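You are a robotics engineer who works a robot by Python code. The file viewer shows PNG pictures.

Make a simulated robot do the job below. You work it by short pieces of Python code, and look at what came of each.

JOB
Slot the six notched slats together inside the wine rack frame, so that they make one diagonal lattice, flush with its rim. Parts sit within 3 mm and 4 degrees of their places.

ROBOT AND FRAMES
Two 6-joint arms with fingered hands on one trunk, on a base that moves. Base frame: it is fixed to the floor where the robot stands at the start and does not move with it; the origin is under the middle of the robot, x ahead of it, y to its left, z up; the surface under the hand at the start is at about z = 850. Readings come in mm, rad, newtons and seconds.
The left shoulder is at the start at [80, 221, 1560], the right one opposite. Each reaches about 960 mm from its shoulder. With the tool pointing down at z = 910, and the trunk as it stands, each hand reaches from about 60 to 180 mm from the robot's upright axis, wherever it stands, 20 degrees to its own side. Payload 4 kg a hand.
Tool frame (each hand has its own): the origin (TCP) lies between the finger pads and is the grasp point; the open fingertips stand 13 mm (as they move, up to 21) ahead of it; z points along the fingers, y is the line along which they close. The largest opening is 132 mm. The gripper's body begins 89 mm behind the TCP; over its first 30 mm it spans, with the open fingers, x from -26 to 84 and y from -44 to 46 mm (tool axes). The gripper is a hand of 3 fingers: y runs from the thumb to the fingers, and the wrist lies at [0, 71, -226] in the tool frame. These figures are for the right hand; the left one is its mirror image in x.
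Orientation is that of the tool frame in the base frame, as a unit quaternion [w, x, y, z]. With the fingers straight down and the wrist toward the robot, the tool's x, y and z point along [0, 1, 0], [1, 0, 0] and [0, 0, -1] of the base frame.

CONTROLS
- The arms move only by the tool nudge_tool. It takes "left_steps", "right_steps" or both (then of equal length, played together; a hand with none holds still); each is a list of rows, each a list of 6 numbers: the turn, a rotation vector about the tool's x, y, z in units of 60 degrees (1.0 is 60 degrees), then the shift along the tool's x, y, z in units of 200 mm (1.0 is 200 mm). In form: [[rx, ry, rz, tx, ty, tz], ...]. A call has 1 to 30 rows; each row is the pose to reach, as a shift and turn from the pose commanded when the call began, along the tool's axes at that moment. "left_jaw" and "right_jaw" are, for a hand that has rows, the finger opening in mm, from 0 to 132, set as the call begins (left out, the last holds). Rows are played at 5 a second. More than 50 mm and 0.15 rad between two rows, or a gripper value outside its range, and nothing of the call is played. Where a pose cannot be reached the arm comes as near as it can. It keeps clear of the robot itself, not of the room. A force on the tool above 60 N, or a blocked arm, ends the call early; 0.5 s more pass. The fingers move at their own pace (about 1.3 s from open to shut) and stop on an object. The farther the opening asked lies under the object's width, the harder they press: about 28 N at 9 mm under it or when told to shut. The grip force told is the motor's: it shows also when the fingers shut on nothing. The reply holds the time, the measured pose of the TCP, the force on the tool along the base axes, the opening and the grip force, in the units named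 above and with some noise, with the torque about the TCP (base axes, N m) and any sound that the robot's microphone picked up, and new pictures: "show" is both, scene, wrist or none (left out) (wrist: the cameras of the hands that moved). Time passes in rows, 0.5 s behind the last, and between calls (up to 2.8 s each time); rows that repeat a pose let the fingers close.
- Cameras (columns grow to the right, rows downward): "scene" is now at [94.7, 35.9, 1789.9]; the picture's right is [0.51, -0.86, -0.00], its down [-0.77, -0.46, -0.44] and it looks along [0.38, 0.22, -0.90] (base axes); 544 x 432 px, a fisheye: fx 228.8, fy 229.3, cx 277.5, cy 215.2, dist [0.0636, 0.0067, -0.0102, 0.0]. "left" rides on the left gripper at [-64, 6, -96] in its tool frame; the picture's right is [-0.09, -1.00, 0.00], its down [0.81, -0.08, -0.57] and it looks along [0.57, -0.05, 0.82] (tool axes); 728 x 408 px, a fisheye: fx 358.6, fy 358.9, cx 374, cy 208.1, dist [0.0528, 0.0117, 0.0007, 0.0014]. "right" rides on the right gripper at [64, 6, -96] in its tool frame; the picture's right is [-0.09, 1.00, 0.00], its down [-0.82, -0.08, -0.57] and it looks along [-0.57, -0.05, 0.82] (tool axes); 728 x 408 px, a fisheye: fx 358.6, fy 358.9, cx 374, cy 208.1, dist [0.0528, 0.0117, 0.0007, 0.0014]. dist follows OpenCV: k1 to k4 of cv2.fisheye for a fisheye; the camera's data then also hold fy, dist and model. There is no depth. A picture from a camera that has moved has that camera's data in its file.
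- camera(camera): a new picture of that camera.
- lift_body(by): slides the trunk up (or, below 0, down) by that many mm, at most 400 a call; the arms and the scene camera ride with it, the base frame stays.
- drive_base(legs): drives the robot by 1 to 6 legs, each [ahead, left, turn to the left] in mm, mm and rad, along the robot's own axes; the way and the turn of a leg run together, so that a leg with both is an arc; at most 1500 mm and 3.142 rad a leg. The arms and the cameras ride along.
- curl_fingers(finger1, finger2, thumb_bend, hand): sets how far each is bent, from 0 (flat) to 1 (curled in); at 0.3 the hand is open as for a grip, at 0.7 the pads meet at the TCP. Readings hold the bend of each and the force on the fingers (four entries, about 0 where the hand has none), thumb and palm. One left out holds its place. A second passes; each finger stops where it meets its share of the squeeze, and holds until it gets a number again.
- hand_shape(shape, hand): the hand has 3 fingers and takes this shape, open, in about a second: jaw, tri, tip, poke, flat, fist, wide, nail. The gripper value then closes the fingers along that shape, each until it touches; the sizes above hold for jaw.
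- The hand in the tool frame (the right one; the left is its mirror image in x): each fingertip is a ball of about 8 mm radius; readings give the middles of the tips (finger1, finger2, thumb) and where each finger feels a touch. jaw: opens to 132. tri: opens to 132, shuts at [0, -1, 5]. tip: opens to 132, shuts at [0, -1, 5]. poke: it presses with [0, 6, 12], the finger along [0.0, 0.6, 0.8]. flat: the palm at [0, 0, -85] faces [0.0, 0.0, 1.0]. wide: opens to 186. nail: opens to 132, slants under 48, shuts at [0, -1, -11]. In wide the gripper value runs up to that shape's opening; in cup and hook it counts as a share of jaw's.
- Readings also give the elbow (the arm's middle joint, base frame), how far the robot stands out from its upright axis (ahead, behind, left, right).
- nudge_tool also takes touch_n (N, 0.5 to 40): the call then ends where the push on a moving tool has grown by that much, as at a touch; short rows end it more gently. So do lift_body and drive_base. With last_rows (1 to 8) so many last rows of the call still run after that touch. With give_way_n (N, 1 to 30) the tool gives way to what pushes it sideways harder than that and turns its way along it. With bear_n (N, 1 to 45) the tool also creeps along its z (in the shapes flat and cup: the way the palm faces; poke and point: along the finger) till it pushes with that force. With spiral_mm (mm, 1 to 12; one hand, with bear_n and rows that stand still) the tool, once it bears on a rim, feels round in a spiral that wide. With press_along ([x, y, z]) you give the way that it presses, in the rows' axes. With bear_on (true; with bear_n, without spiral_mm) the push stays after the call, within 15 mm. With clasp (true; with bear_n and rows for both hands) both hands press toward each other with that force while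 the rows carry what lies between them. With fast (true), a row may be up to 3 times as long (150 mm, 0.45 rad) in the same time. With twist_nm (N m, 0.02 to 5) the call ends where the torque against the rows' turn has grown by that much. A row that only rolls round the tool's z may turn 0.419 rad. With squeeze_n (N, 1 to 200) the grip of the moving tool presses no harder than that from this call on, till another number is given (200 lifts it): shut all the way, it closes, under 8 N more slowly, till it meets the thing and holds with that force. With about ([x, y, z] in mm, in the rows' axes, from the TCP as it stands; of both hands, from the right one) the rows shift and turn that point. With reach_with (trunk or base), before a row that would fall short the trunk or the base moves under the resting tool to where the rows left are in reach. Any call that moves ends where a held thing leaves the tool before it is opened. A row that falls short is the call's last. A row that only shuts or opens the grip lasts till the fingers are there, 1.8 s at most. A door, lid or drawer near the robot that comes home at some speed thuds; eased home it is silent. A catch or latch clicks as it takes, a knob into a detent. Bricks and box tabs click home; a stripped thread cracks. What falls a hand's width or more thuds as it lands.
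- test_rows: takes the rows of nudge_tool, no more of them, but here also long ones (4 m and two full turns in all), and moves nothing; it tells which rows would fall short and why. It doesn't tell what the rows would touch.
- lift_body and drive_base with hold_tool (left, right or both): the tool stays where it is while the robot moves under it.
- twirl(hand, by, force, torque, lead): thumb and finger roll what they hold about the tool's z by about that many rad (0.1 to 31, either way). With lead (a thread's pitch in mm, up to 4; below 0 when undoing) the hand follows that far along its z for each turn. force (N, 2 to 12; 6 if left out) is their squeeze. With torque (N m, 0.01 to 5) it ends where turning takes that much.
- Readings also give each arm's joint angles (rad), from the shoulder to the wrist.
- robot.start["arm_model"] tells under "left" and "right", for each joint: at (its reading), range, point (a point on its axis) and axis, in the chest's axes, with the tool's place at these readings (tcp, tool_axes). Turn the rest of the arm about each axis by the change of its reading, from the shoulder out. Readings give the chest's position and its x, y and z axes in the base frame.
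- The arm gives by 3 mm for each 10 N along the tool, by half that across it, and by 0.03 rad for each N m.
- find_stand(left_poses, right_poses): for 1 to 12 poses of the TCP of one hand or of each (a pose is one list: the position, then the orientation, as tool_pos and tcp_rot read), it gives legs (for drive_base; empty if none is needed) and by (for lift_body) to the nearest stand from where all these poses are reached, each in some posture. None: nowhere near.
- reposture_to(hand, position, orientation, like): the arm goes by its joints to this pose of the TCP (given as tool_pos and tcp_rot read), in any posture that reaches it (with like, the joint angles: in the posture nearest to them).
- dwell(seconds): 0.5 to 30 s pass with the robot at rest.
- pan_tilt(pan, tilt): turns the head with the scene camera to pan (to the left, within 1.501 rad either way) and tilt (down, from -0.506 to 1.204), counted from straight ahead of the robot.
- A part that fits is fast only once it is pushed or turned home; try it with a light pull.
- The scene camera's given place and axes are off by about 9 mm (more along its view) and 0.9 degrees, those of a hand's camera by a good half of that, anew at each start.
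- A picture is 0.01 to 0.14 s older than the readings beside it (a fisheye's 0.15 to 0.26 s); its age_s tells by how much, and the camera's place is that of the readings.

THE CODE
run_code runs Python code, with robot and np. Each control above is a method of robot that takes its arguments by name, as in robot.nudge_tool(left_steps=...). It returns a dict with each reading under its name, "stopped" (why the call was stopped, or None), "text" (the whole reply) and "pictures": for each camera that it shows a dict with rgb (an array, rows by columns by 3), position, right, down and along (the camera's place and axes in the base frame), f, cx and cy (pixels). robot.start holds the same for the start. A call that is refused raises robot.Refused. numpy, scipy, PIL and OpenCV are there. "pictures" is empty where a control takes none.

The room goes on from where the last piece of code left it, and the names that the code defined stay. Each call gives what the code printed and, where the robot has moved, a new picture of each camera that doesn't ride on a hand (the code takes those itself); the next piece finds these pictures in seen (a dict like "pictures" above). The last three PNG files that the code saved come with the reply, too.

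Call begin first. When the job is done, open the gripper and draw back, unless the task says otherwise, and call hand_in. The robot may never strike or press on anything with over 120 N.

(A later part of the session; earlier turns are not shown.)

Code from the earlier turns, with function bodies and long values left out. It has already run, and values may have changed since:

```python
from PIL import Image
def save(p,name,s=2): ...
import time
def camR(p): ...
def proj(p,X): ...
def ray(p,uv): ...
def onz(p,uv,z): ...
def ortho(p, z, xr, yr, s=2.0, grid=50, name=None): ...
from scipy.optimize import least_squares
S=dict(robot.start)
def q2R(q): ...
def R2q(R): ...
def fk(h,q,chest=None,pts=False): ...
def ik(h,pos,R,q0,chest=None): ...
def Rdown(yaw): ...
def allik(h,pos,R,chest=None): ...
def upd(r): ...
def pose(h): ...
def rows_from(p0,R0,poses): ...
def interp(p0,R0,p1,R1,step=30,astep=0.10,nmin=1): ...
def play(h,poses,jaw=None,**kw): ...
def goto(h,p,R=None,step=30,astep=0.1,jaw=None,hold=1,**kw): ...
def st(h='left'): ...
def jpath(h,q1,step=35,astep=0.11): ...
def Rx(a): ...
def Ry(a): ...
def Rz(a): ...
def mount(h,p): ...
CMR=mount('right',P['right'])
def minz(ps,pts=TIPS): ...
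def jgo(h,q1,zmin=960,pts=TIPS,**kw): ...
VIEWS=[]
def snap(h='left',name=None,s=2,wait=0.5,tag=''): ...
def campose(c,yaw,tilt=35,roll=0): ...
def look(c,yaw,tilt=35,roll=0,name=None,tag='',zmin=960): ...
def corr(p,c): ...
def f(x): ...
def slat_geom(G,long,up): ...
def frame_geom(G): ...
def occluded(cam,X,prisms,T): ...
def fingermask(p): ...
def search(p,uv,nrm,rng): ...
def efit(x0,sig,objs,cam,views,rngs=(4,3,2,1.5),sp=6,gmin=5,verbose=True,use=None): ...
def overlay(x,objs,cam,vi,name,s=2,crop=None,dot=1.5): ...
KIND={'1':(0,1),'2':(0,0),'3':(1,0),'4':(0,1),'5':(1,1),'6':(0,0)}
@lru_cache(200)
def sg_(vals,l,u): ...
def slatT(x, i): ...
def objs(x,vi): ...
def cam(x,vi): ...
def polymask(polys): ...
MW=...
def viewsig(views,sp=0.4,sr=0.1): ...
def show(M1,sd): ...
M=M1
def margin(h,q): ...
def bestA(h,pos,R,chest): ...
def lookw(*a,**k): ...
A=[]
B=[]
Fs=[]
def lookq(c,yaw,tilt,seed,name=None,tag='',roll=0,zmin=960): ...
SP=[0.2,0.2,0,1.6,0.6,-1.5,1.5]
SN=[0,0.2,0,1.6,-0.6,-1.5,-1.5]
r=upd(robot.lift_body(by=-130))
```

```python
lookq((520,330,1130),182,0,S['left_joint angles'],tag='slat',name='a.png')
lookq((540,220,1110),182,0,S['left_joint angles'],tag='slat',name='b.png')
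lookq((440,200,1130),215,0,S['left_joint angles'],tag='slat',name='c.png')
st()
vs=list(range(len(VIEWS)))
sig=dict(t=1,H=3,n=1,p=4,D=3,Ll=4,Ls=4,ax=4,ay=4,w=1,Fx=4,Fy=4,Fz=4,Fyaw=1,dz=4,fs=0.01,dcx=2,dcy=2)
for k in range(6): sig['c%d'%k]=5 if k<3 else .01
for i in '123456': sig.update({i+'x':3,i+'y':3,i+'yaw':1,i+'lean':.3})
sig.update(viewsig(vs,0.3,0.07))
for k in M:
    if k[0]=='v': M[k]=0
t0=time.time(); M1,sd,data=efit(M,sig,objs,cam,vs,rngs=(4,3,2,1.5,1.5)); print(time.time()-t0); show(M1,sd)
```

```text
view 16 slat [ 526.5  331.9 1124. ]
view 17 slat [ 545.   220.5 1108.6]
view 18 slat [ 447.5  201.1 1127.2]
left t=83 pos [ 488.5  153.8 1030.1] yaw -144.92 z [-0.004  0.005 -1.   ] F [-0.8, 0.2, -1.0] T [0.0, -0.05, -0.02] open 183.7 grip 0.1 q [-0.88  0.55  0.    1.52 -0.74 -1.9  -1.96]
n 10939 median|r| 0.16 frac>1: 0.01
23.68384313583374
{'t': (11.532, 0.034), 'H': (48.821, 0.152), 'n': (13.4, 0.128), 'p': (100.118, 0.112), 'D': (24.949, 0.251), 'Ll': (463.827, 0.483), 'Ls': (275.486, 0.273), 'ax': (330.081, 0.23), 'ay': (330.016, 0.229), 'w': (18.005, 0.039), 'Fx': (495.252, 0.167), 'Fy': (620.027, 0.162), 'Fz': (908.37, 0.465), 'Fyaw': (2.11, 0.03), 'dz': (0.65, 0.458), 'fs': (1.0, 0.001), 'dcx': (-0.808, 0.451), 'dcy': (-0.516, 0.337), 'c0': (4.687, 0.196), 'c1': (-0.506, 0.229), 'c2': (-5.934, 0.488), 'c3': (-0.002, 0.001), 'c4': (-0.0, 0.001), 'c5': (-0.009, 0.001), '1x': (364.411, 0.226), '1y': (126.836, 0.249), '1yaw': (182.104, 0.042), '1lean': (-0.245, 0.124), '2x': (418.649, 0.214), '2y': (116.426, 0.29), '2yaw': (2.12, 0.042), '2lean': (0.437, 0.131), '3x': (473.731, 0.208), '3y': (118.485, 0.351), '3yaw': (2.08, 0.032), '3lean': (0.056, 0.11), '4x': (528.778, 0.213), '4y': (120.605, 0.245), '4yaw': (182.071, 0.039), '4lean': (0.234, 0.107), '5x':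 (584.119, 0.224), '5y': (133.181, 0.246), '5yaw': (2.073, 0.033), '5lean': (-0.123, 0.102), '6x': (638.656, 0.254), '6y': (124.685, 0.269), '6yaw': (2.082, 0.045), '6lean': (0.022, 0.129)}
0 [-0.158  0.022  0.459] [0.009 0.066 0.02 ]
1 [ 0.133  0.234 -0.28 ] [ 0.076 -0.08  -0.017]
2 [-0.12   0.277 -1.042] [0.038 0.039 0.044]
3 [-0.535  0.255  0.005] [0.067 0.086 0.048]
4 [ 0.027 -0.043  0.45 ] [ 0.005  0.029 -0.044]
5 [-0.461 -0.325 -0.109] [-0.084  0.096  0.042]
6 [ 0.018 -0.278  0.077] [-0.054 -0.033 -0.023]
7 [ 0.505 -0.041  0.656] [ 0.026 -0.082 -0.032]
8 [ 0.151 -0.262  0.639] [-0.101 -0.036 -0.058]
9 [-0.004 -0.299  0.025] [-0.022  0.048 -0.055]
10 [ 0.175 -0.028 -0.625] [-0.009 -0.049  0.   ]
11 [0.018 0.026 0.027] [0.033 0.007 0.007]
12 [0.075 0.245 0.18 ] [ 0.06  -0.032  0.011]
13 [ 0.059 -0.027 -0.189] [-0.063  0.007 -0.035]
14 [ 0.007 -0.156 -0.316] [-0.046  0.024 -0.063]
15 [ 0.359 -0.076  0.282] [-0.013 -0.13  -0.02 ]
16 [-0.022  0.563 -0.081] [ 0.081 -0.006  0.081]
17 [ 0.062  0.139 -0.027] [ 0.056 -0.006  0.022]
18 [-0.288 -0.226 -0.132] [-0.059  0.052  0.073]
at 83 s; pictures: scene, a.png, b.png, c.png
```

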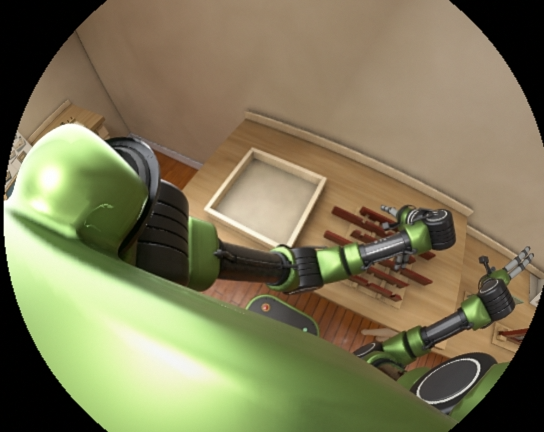

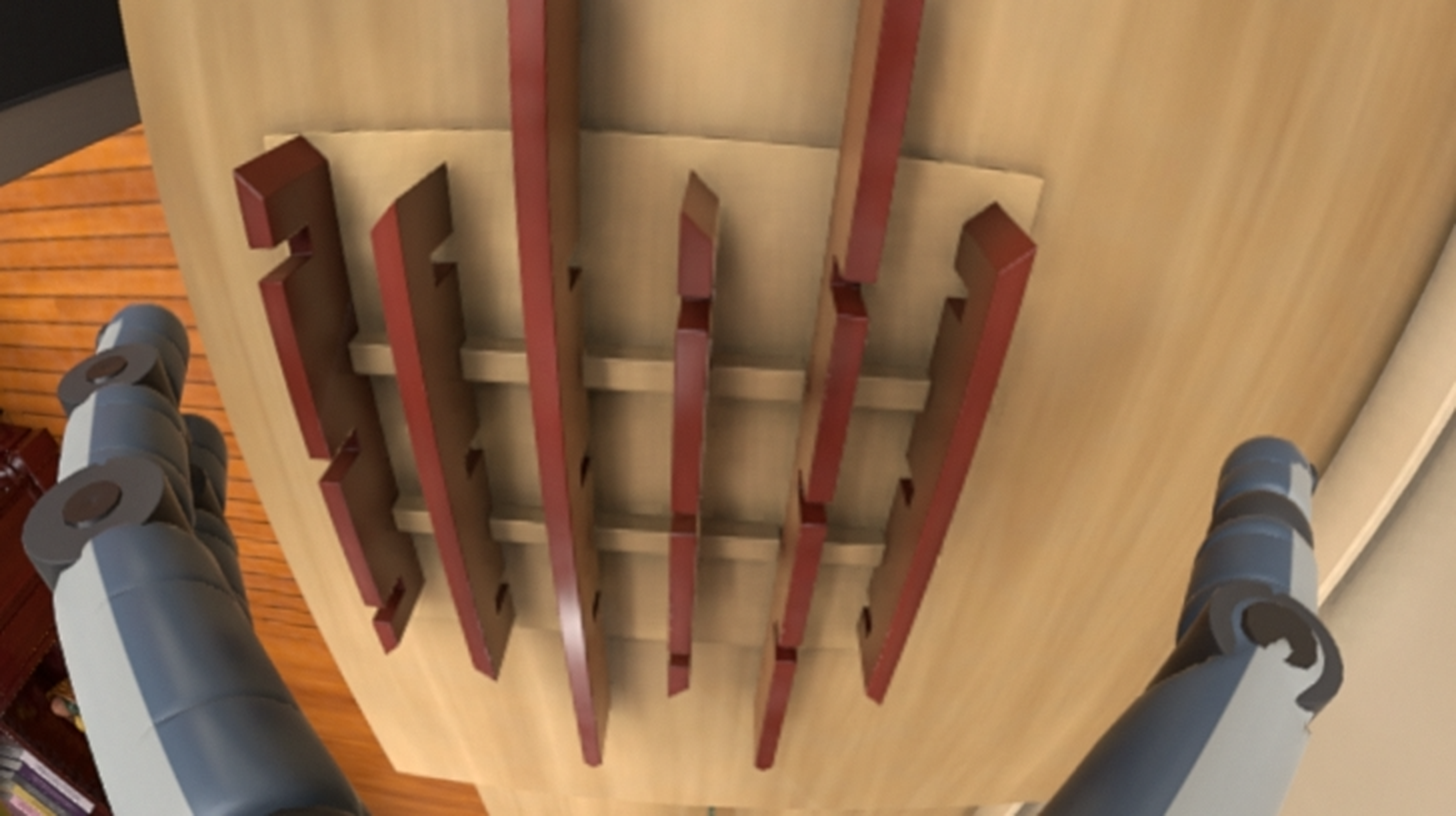

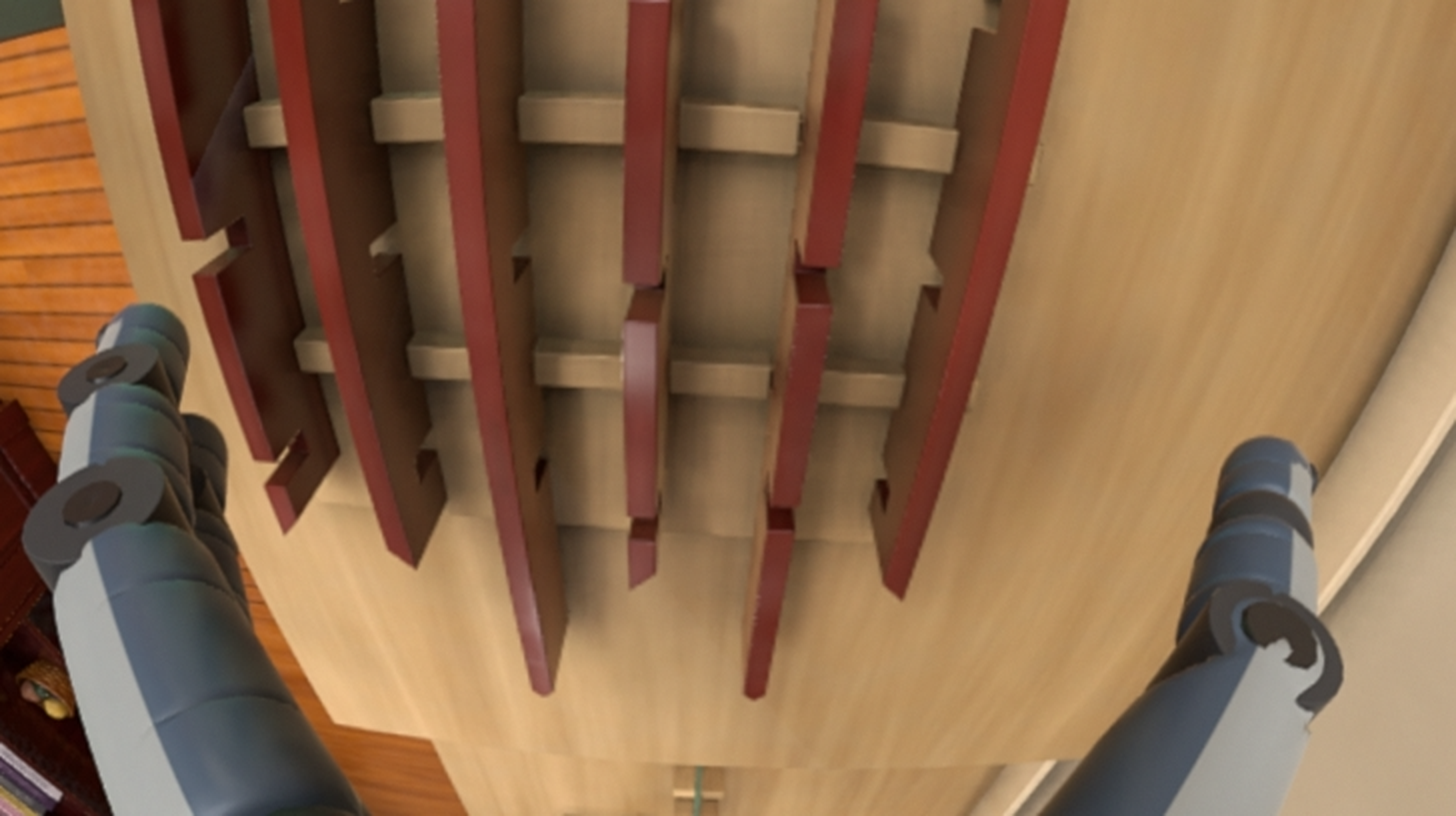

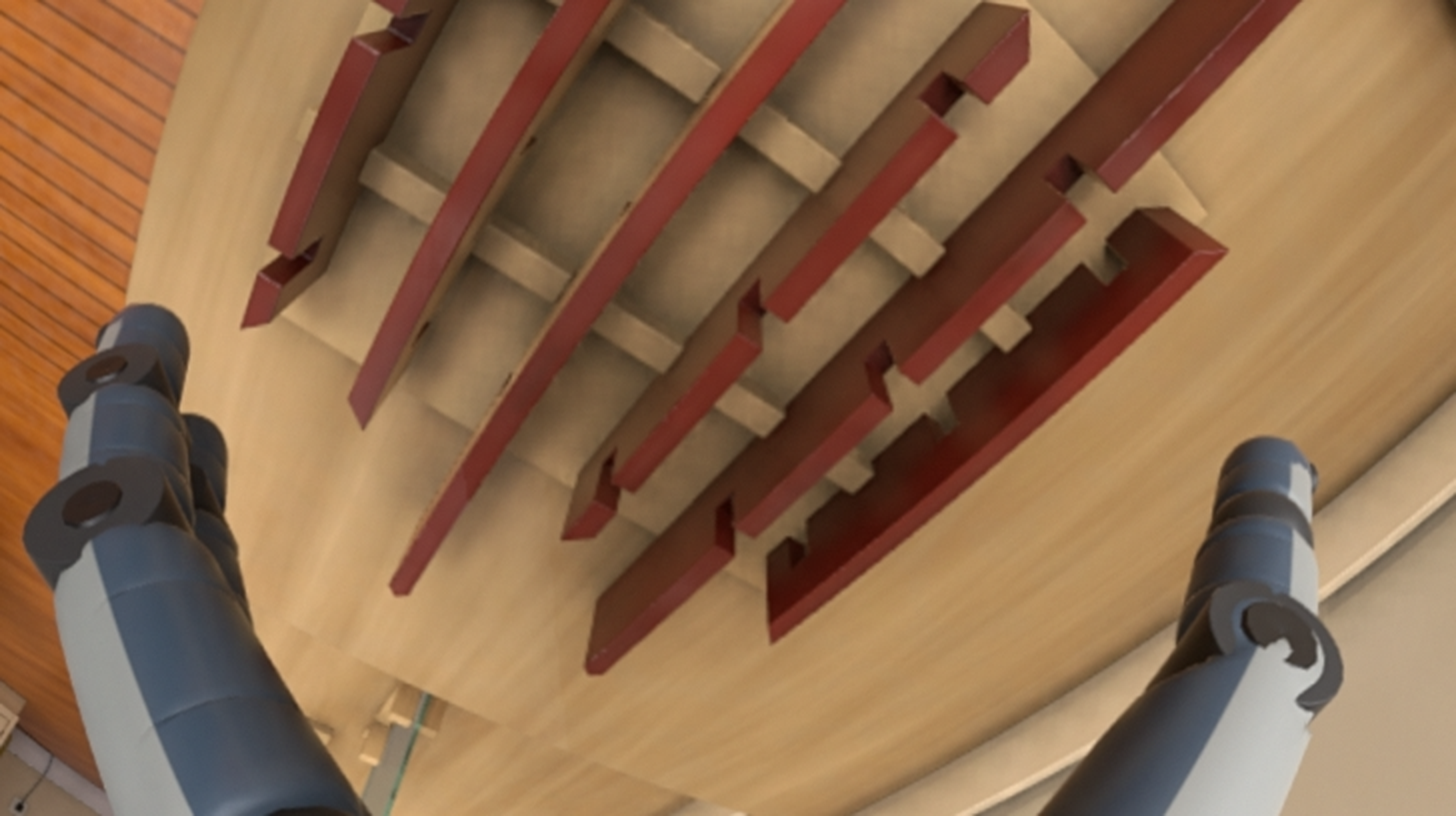

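```python
M=M1
upd(robot.hand_shape(shape='jaw',hand='left'))
goto('left',(584,110,990),Rdown(182.1),jaw=12,hold=6); st(); print(S['left_fingertips'],S['left_bend'])
snap(name='a.png',tag='shut12')
p,R=pose('left'); goto('left',p,R,jaw=34,hold=4); st(); print(S['left_fingertips'],S['left_bend'])
snap(name='b.png',tag='open34')
p=robot.camera(camera='scene')['pictures']['scene']
uv=proj(p,pose('left')[0]); 
Image.fromarray(np.asarray(p['rgb']).astype(np.uint8)).crop((int(uv[0]-60),int(uv[1]-60),int(uv[0]+80),int(uv[1]+50))).resize((980,770),Image.LANCZOS).save('c.png')
```

```text
left t=86 pos [583.6 107.9 990.4] yaw -177.73 z [ 0.001 -0.001 -1.   ] F [-0.5, 0.2, -0.5] T [0.02, 0.03, 0.02] open 11.1 grip 0.1 q [-0.78  0.68  0.    1.16 -0.5  -1.35 -2.33]
[[-11.6, 12.3, 5.2], [11.7, 12.2, 5.6], [-0.1, -11.8, 3.6]] [0.68, 0.68, 0.67]
view 19 shut12 [ 575.4  172.4 1086.6]
left t=88 pos [583.6 107.9 990.3] yaw -177.73 z [ 0.001 -0.001 -1.   ] F [0.8, 0.0, 0.8] T [0.02, -0.02, -0.01] open 34.1 grip 0.0 q [-0.78  0.68  0.    1.16 -0.5  -1.35 -2.33]
[[-11.7, 25.6, 4.6], [12.8, 25.6, 4.9], [0.0, -26.3, 4.5]] [0.6, 0.6, 0.6]
view 20 open34 [ 575.4  172.4 1086.6]
at 89 s; pictures: scene, a.png, b.png, c.png
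```

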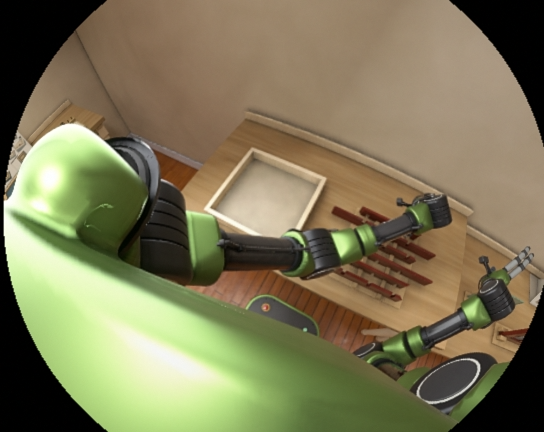

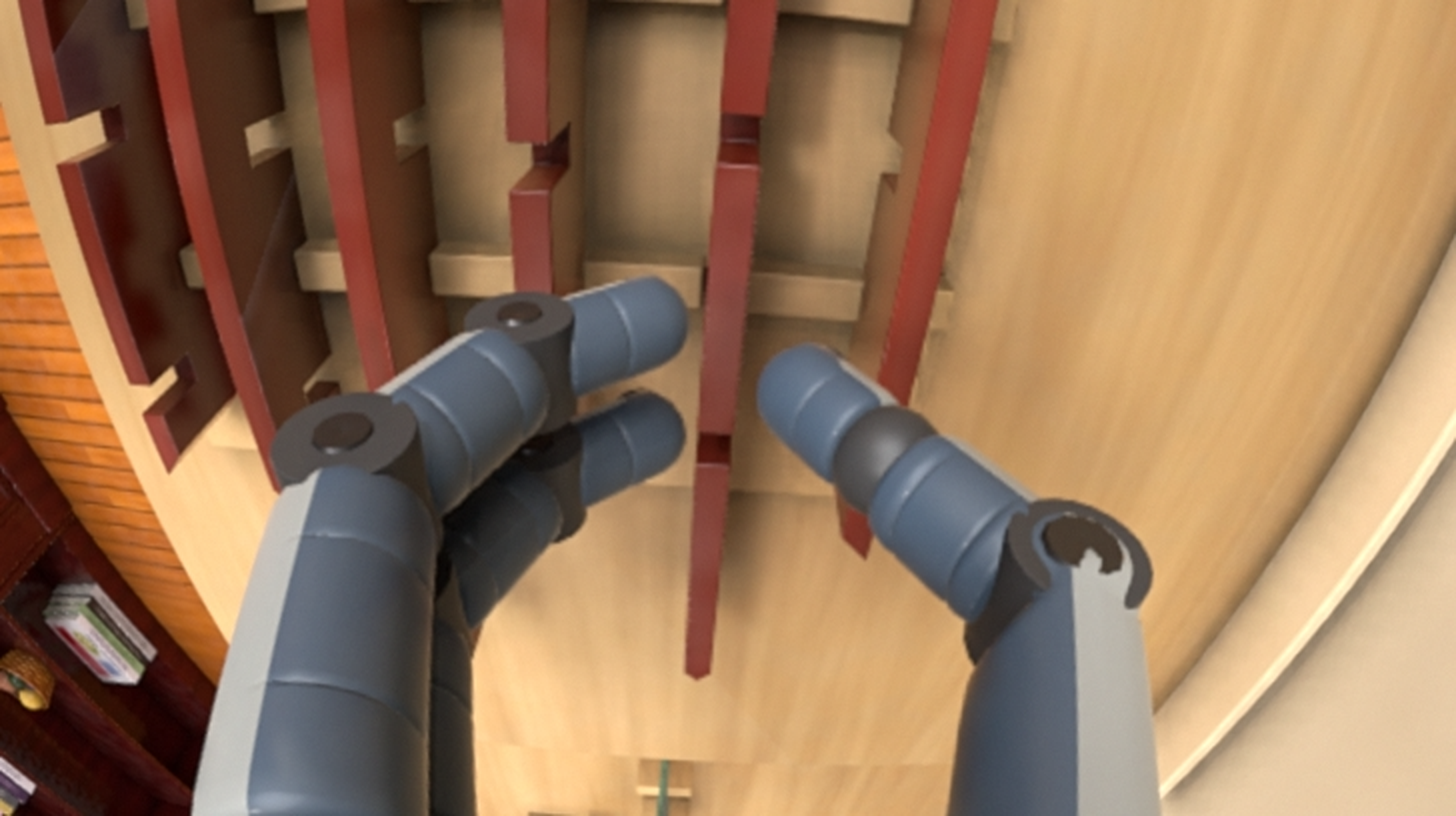

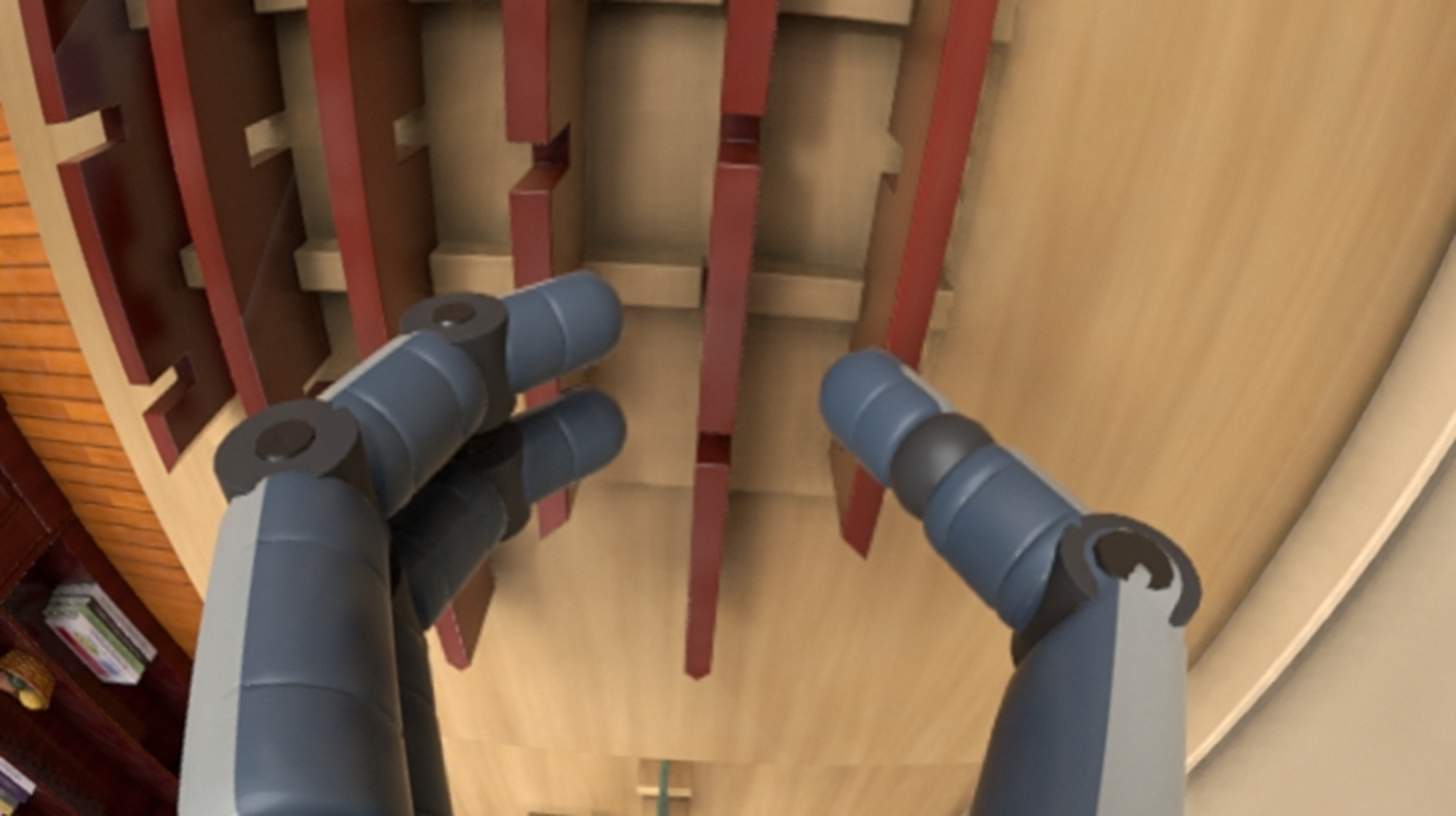

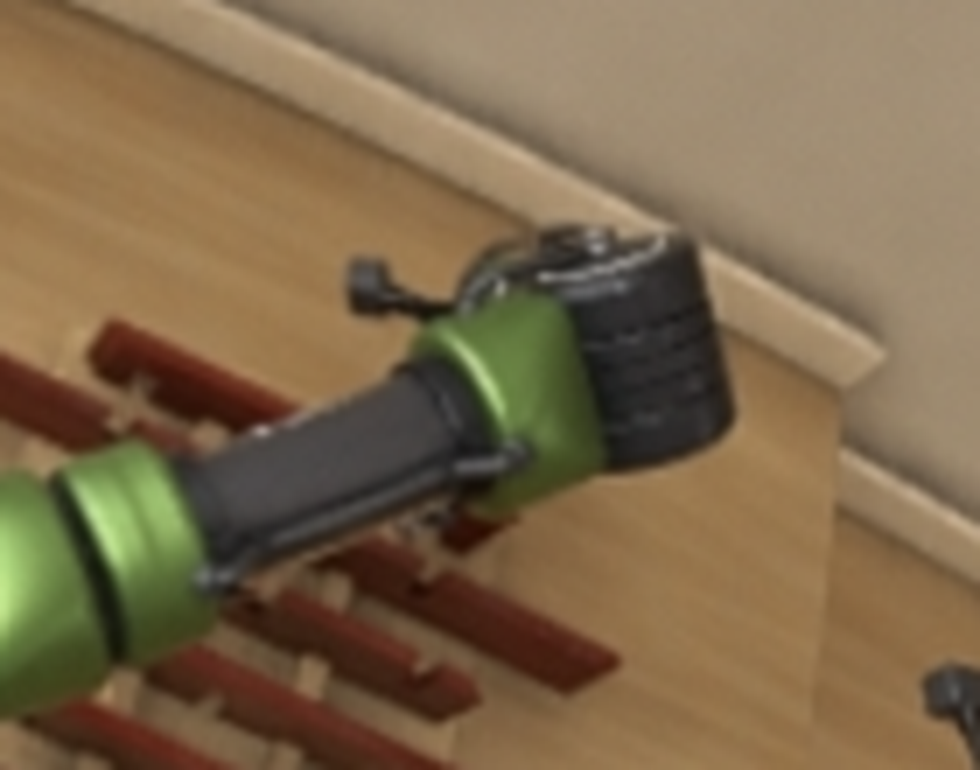

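```python
def camfull(vi):
    viewsig([vi]); return cam(M,vi)
def tool_plane(vi,uv2,xp):
    p=camfull(vi); v=VIEWS[vi]; o=v['tR'].T@(p['position']-v['tp']); d=v['tR'].T@ray(p,np.array(uv2)/2-.25)
    return o+d*(xp-o[0])/d[0]
for vi,L in {19:[((645,320),-11.6),((519,313),-21.5),((343,432),-22.5),((645,430),11.7),((803,390),0),((882,455),0),((1082,543),-11)],20:[((580,316),-11.7),((453,314),-21.5),((286,440),-22.5),((865,395),0),((940,462),0),((1133,560),-11)]}.items():
    for uv,xp in L: print(vi,uv,tool_plane(vi,uv,xp))
p=camfull(19); v=VIEWS[19]; print(v['tR'].T@(p['position']-v['tp']))
```

```text
19 (645, 320) [-11.6    13.327   7.962]
19 (519, 313) [-21.5    29.553 -10.984]
19 (343, 432) [-22.5    41.694 -42.708]
19 (645, 430) [11.7   13.139  7.974]
19 (803, 390) [  0.    -15.313   7.464]
19 (882, 455) [  0.    -27.081 -10.35 ]
19 (1082, 543) [-11.    -46.786 -40.84 ]
20 (580, 316) [-11.7    24.59    7.763]
20 (453, 314) [-21.5    39.196 -12.306]
20 (286, 440) [-22.5    47.96  -44.997]
20 (865, 395) [  0.    -26.733   7.305]
20 (940, 462) [  0.    -36.787 -11.294]
20 (1133, 560) [-11.    -53.246 -43.825]
[ -68.872    1.189 -100.967]
at 89 s; pictures: none, as the robot has not moved
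```

```python
goto('left',(560,200,1030),Rdown(190)); goto('left',(500,700,1050),Rdown(227)); st()
upd(robot.hand_shape(shape='wide',hand='right'))
CMR=(np.array([64,6,-96.]),CMR[1])
def rpose(c,head,tilt):
    # camera at c, looking toward heading head; tool tilted by tilt from vertical
    R=Rdown(head+90)@Ry(-tilt); return np.array(c,float)-R@CMR[0],R
for c,hd,tl in [((480,330,1030),90,30),((480,330,1130),90,10),((480,20,1130),90,0),((330,130,1130),20,0),((330,350,1060),60,25)]:
    p,R=rpose(c,hd,tl); print(c,p,R@CMR[1][2],[np.round(q,2) for q in allik('right',p,R)])
```

```text
left t=95 pos [ 499.3  701.5 1047.4] yaw -133.18 z [-0.004 -0.    -1.   ] F [0.2, 0.1, 0.2] T [0.02, 0.01, 0.0] open 34.1 grip 0.1 q [ 0.3   0.2   0.    2.12 -0.32 -1.69 -2.77]
(480, 330, 1030) [486.    433.426 978.862] [ 0.052  0.904 -0.424] [array([-0.6 ,  0.12,  0.  ,  1.9 , -0.05, -1.17, -2.35])]
(480, 330, 1130) [ 486.     409.698 1046.572] [ 0.052  0.704 -0.708] [array([-0.69,  0.3 ,  0.  ,  1.95, -0.31, -1.6 , -2.5 ]), array([-0.69,  0.3 ,  0.  ,  1.95,  2.83,  1.6 ,  0.64])]
(480, 20, 1130) [ 486.   84. 1034.] [ 0.052  0.571 -0.819] []
(330, 130, 1130) [ 392.192  146.251 1034.   ] [ 0.554  0.146 -0.819] []
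(330, 350, 1060) [ 384.484  432.368 1000.042] [ 0.477  0.722 -0.502] [array([-0.98,  0.01,  0.  ,  2.12, -0.67, -1.63, -1.7 ]), array([-0.98,  0.01,  0.  ,  2.12,  2.47,  1.63,  1.45])]
at 96 s; pictures: scene
```

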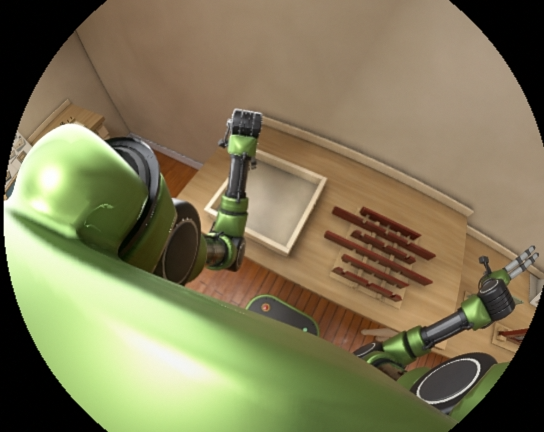

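```python
WT=np.array([[12,112,0],[-12,112,0],[0,-112,0],[0,0,10.],[90,6,-96]])
def lookr(c,hd,tl,name=None,tag='',seed=None,zmin=945):
    p,R=rpose(c,hd,tl)
    q,e=ik('right',p,R,seed if seed is not None else S['right_joint angles'])
    if e>1: print('no ik',c,hd,q,e); return
    if jgo('right',q,zmin=zmin,pts=WT) is None: return
    v=snap('right',name=name,tag=tag,wait=1.0); return v
QRP=[0.55,0.05,0,2.25,0,-1.3,-2.3]
print(fk('right',QRP))
jgo('right',QRP,zmin=1000,pts=WT); st('right')
nr=len(VIEWS)
lookr((480,-60,1100),70,15,name='a.png',tag='r')
lookr((340,60,1120),30,5,name='b.png',tag='r')
lookr((480,330,1030),90,30,name='c.png',tag='r')
st('right')
```

```text
(array([ 530.124, -105.864, 1087.47 ]), array([[-0.691, -0.397,  0.604],
       [-0.356,  0.914,  0.193],
       [-0.629, -0.082, -0.773]]))
right t=100 pos [ 532.6 -105.1 1087.1] yaw 113.58 z [ 0.603  0.193 -0.774] F [0.4, -0.2, -0.9] T [0.01, 0.01, 0.01] open 186.2 grip 0.1 q [ 0.55  0.05  0.    2.25  0.   -1.3  -2.3 ]
view 21 r [ 483.6  -59.5 1098.7]
view 22 r [ 345.    60.7 1119.6]
view 23 r [ 485.3  331.2 1028.2]
right t=110 pos [491.5 435.  976.5] yaw 179.95 z [-0.006  0.499 -0.867] F [0.6, 0.2, -0.6] T [0.03, 0.0, -0.03] open 186.2 grip 0.0 q [-0.59  0.12  0.    1.89 -0.04 -1.17 -2.35]
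at 110 s; pictures: scene, a.png, b.png, c.png
```

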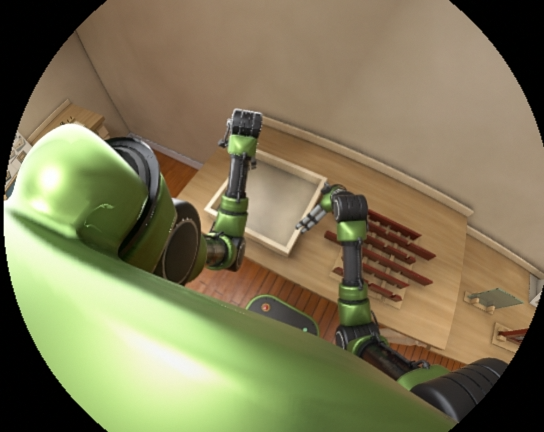

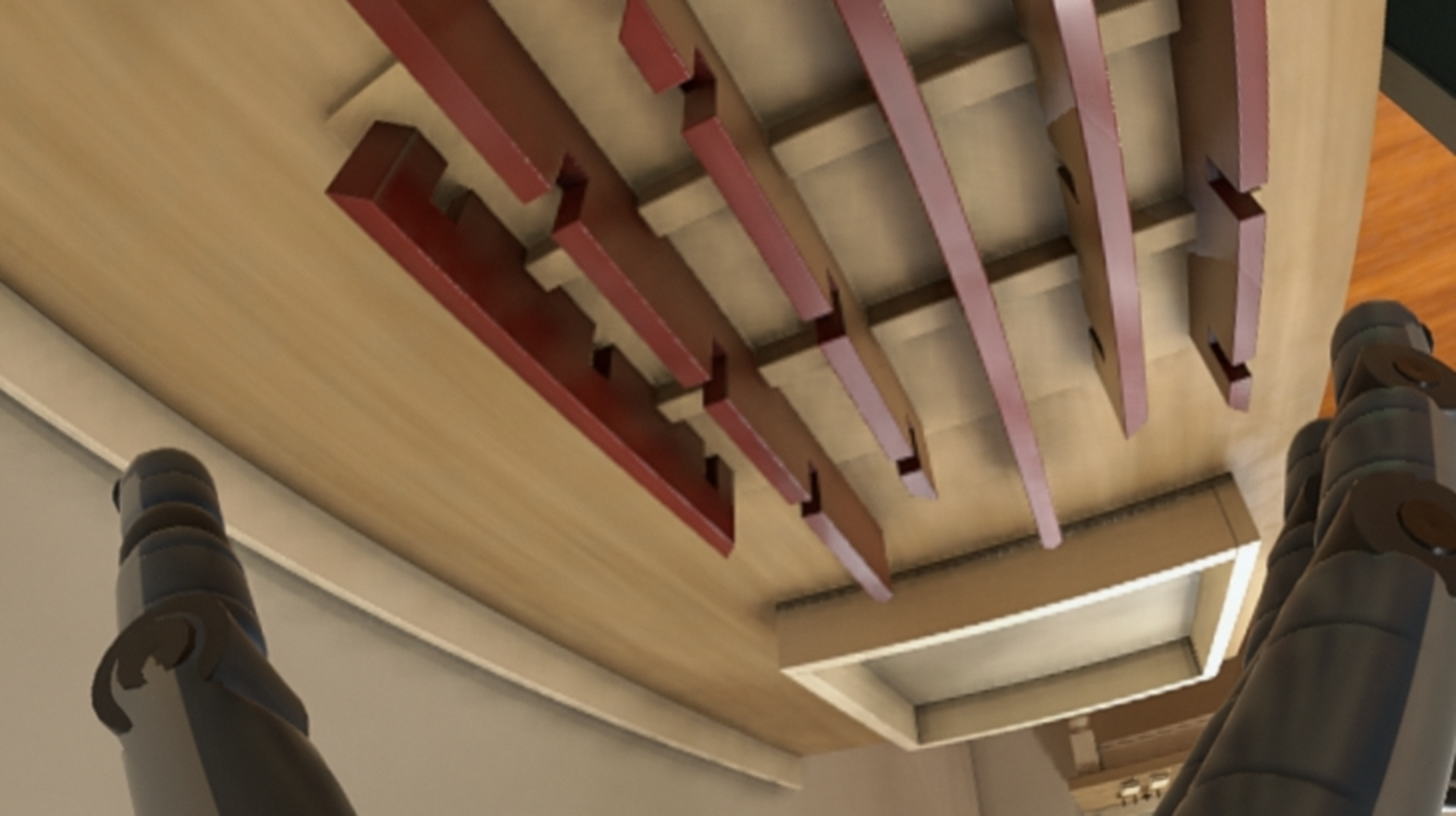

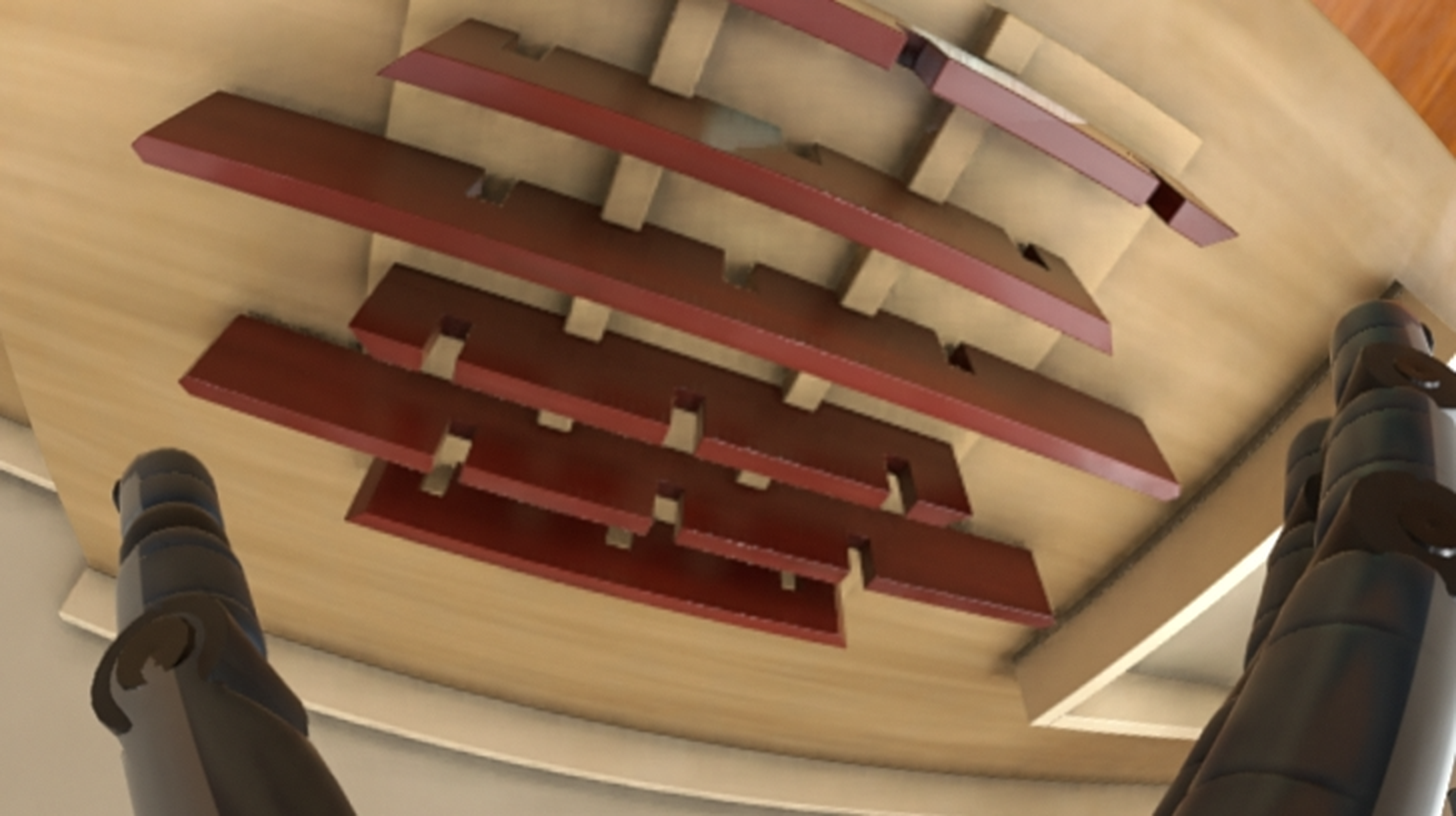

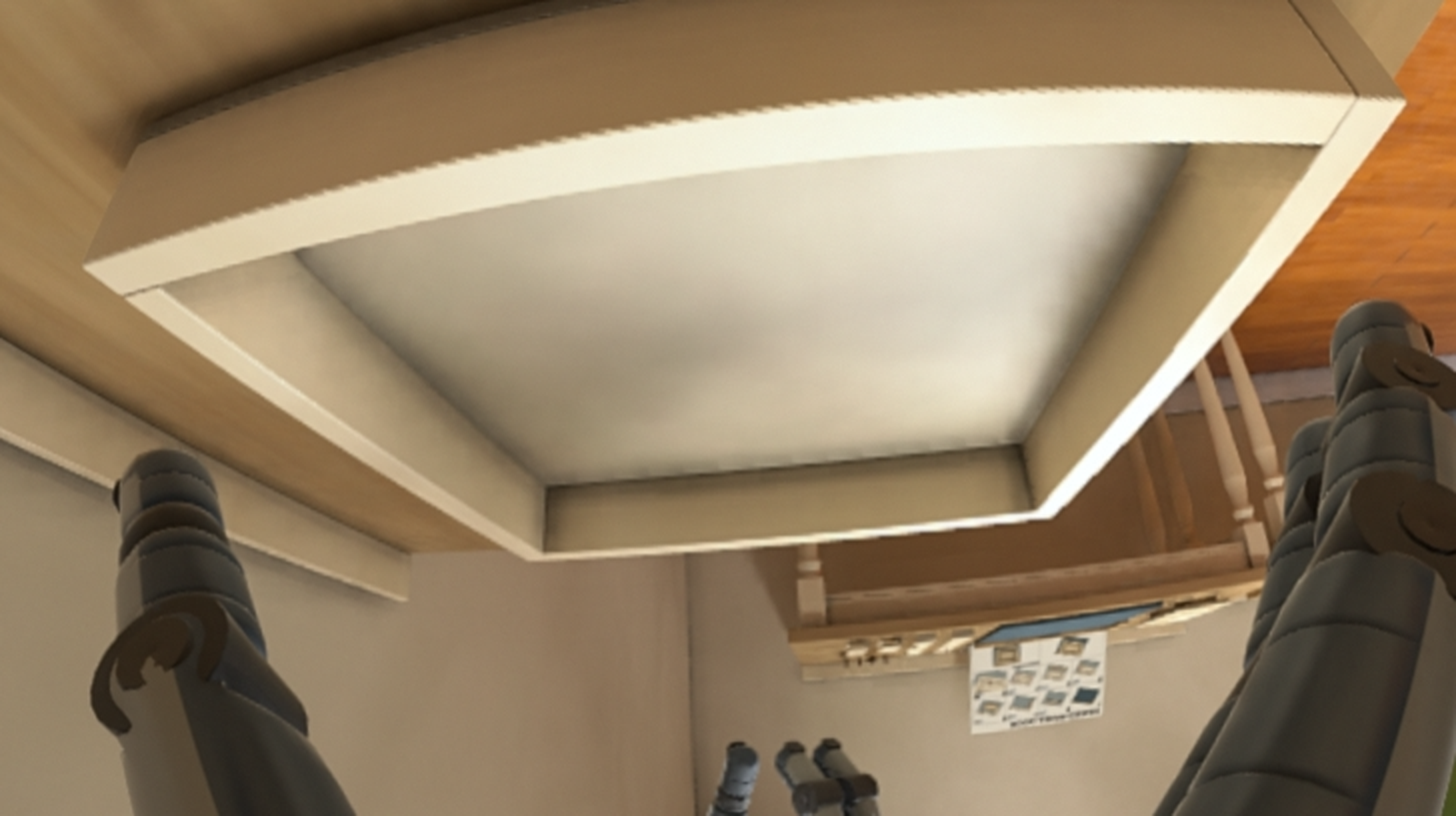

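```python
lookr((470,390,1090),88,8,name='a.png',tag='r')
lookr((380,400,1070),60,12,name='b.png',tag='r')
MR=polymask([[(85,690),(112,480),(160,440),(215,470),(315,720),(365,816),(125,816)],[(1145,816),(1240,640),(1283,440),(1330,400),(1330,320),(1380,292),(1456,340),(1456,816)]])
for v in VIEWS[nr:]: v['fm']=MR
def wpt(n):
    if n[0]=='o':
        s={'oFR':(1,-1),'oNR':(-1,-1),'oFL':(1,1),'oNL':(-1,1)}[n]
        return Rz(M['Fyaw'])@np.array([s[0]*183,s[1]*183,0])+[M['Fx'],M['Fy'],M['Fz']]
    i=n[0]; R,t=slatT(M,i); L=M['Ll']/2 if KIND[i][0] else M['Ls']/2; v=0 if KIND[i][0] else 6
    c=[R@[s*L,v,0]+t for s in(1,-1)]; c.sort(key=lambda a:a[1]); return c[1] if n[1]=='L' else c[0]
ro={21:{'6R':(327,191),'6L':(730,557),'oFR':(781,669),'oNR':(1260,540),'oFL':(911,750),'oNL':(1218,679)},
22:{'2R':(377,74),'2L':(1112,354),'3R':(131,144),'3L':(1181,490),'1L':(1239,235),'6R':(345,518),'6L':(846,647),'oFR':(1031,724)},
23:{'oFR':(84,267),'oNR':(1406,101),'oFL':(530,560),'oNL':(1052,517)}}
r=least_squares(lambda c:np.concatenate([proj(corr(VIEWS[v],c),wpt(n))-(np.array(uv)/2-.25) for v in ro for n,uv in ro[v].items()]),np.zeros(6),x_scale='jac')
print(r.x,np.round(r.fun,1))
for k in range(6): M['r%d'%k]=r.x[k]
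M.update(rfs=1,rdcx=-.5,rdcy=-.5)
def cam(x,vi):
    L=VIEWS[vi]['hand']=='left'; a,b=('c','') if L else ('r','r')
    c=np.array([x[a+'%d'%k]+x.get('v%d_%d'%(vi,k),0) for k in range(6)]); q=corr(VIEWS[vi],c)
    q['f']=q['f']*x[b+'fs']; q['fy']=q['fy']*x[b+'fs']; q['cx']=q['cx']+x[b+'dcx']; q['cy']=q['cy']+x[b+'dcy']; return q
vs=list(range(nr,len(VIEWS)))
sig=dict(rfs=.003,rdcx=1,rdcy=1)
for k in range(6): sig['r%d'%k]=5 if k<3 else .01
sig.update(viewsig(vs,0.3,0.07))
M1,sd,data=efit(M,sig,objs,cam,vs,rngs=(4,3,2,1.5,1.5)); show(M1,sd)
overlay(M1,objs,cam,22,'c.png')
```

```text
view 24 r [ 472.7  389.7 1088. ]
view 25 r [ 384.3  399.6 1069.2]
[ 1.961 -2.887  1.821  0.016  0.     0.004] [-0.6  3.  -1.1  2.  -0.4  0.7  1.2  0.2 -0.8  0.5 -0.6 -1.5 -0.6 -1.   0.6 -0.1  0.9 -0.8 -0.4  1.8  0.8 -1.3  0.5 -0.3  1.2 -0.2 -0.6 -1.1  0.2 -1.1 -0.8
  0.3  0.2 -0.5  0.4 -0.8]
n 3213 median|r| 0.24 frac>1: 0.04
{'rfs': (1.0, 0.001), 'rdcx': (-1.077, 0.651), 'rdcy': (0.021, 0.608), 'r0': (1.597, 0.239), 'r1': (-2.243, 0.185), 'r2': (3.144, 0.355), 'r3': (0.015, 0.002), 'r4': (-0.0, 0.002), 'r5': (0.002, 0.001)}
21 [-0.172  0.36  -0.131] [0.096 0.02  0.08 ]
22 [ 0.04  -0.869 -0.608] [-0.066 -0.005  0.038]
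23 [-0.212 -0.165  0.465] [-0.047  0.045  0.045]
24 [ 0.056  0.553 -0.343] [ 0.038  0.014 -0.049]
25 [0.286 0.123 0.622] [-0.021 -0.075 -0.115]
at 115 s; pictures: scene, a.png, b.png, c.png
```

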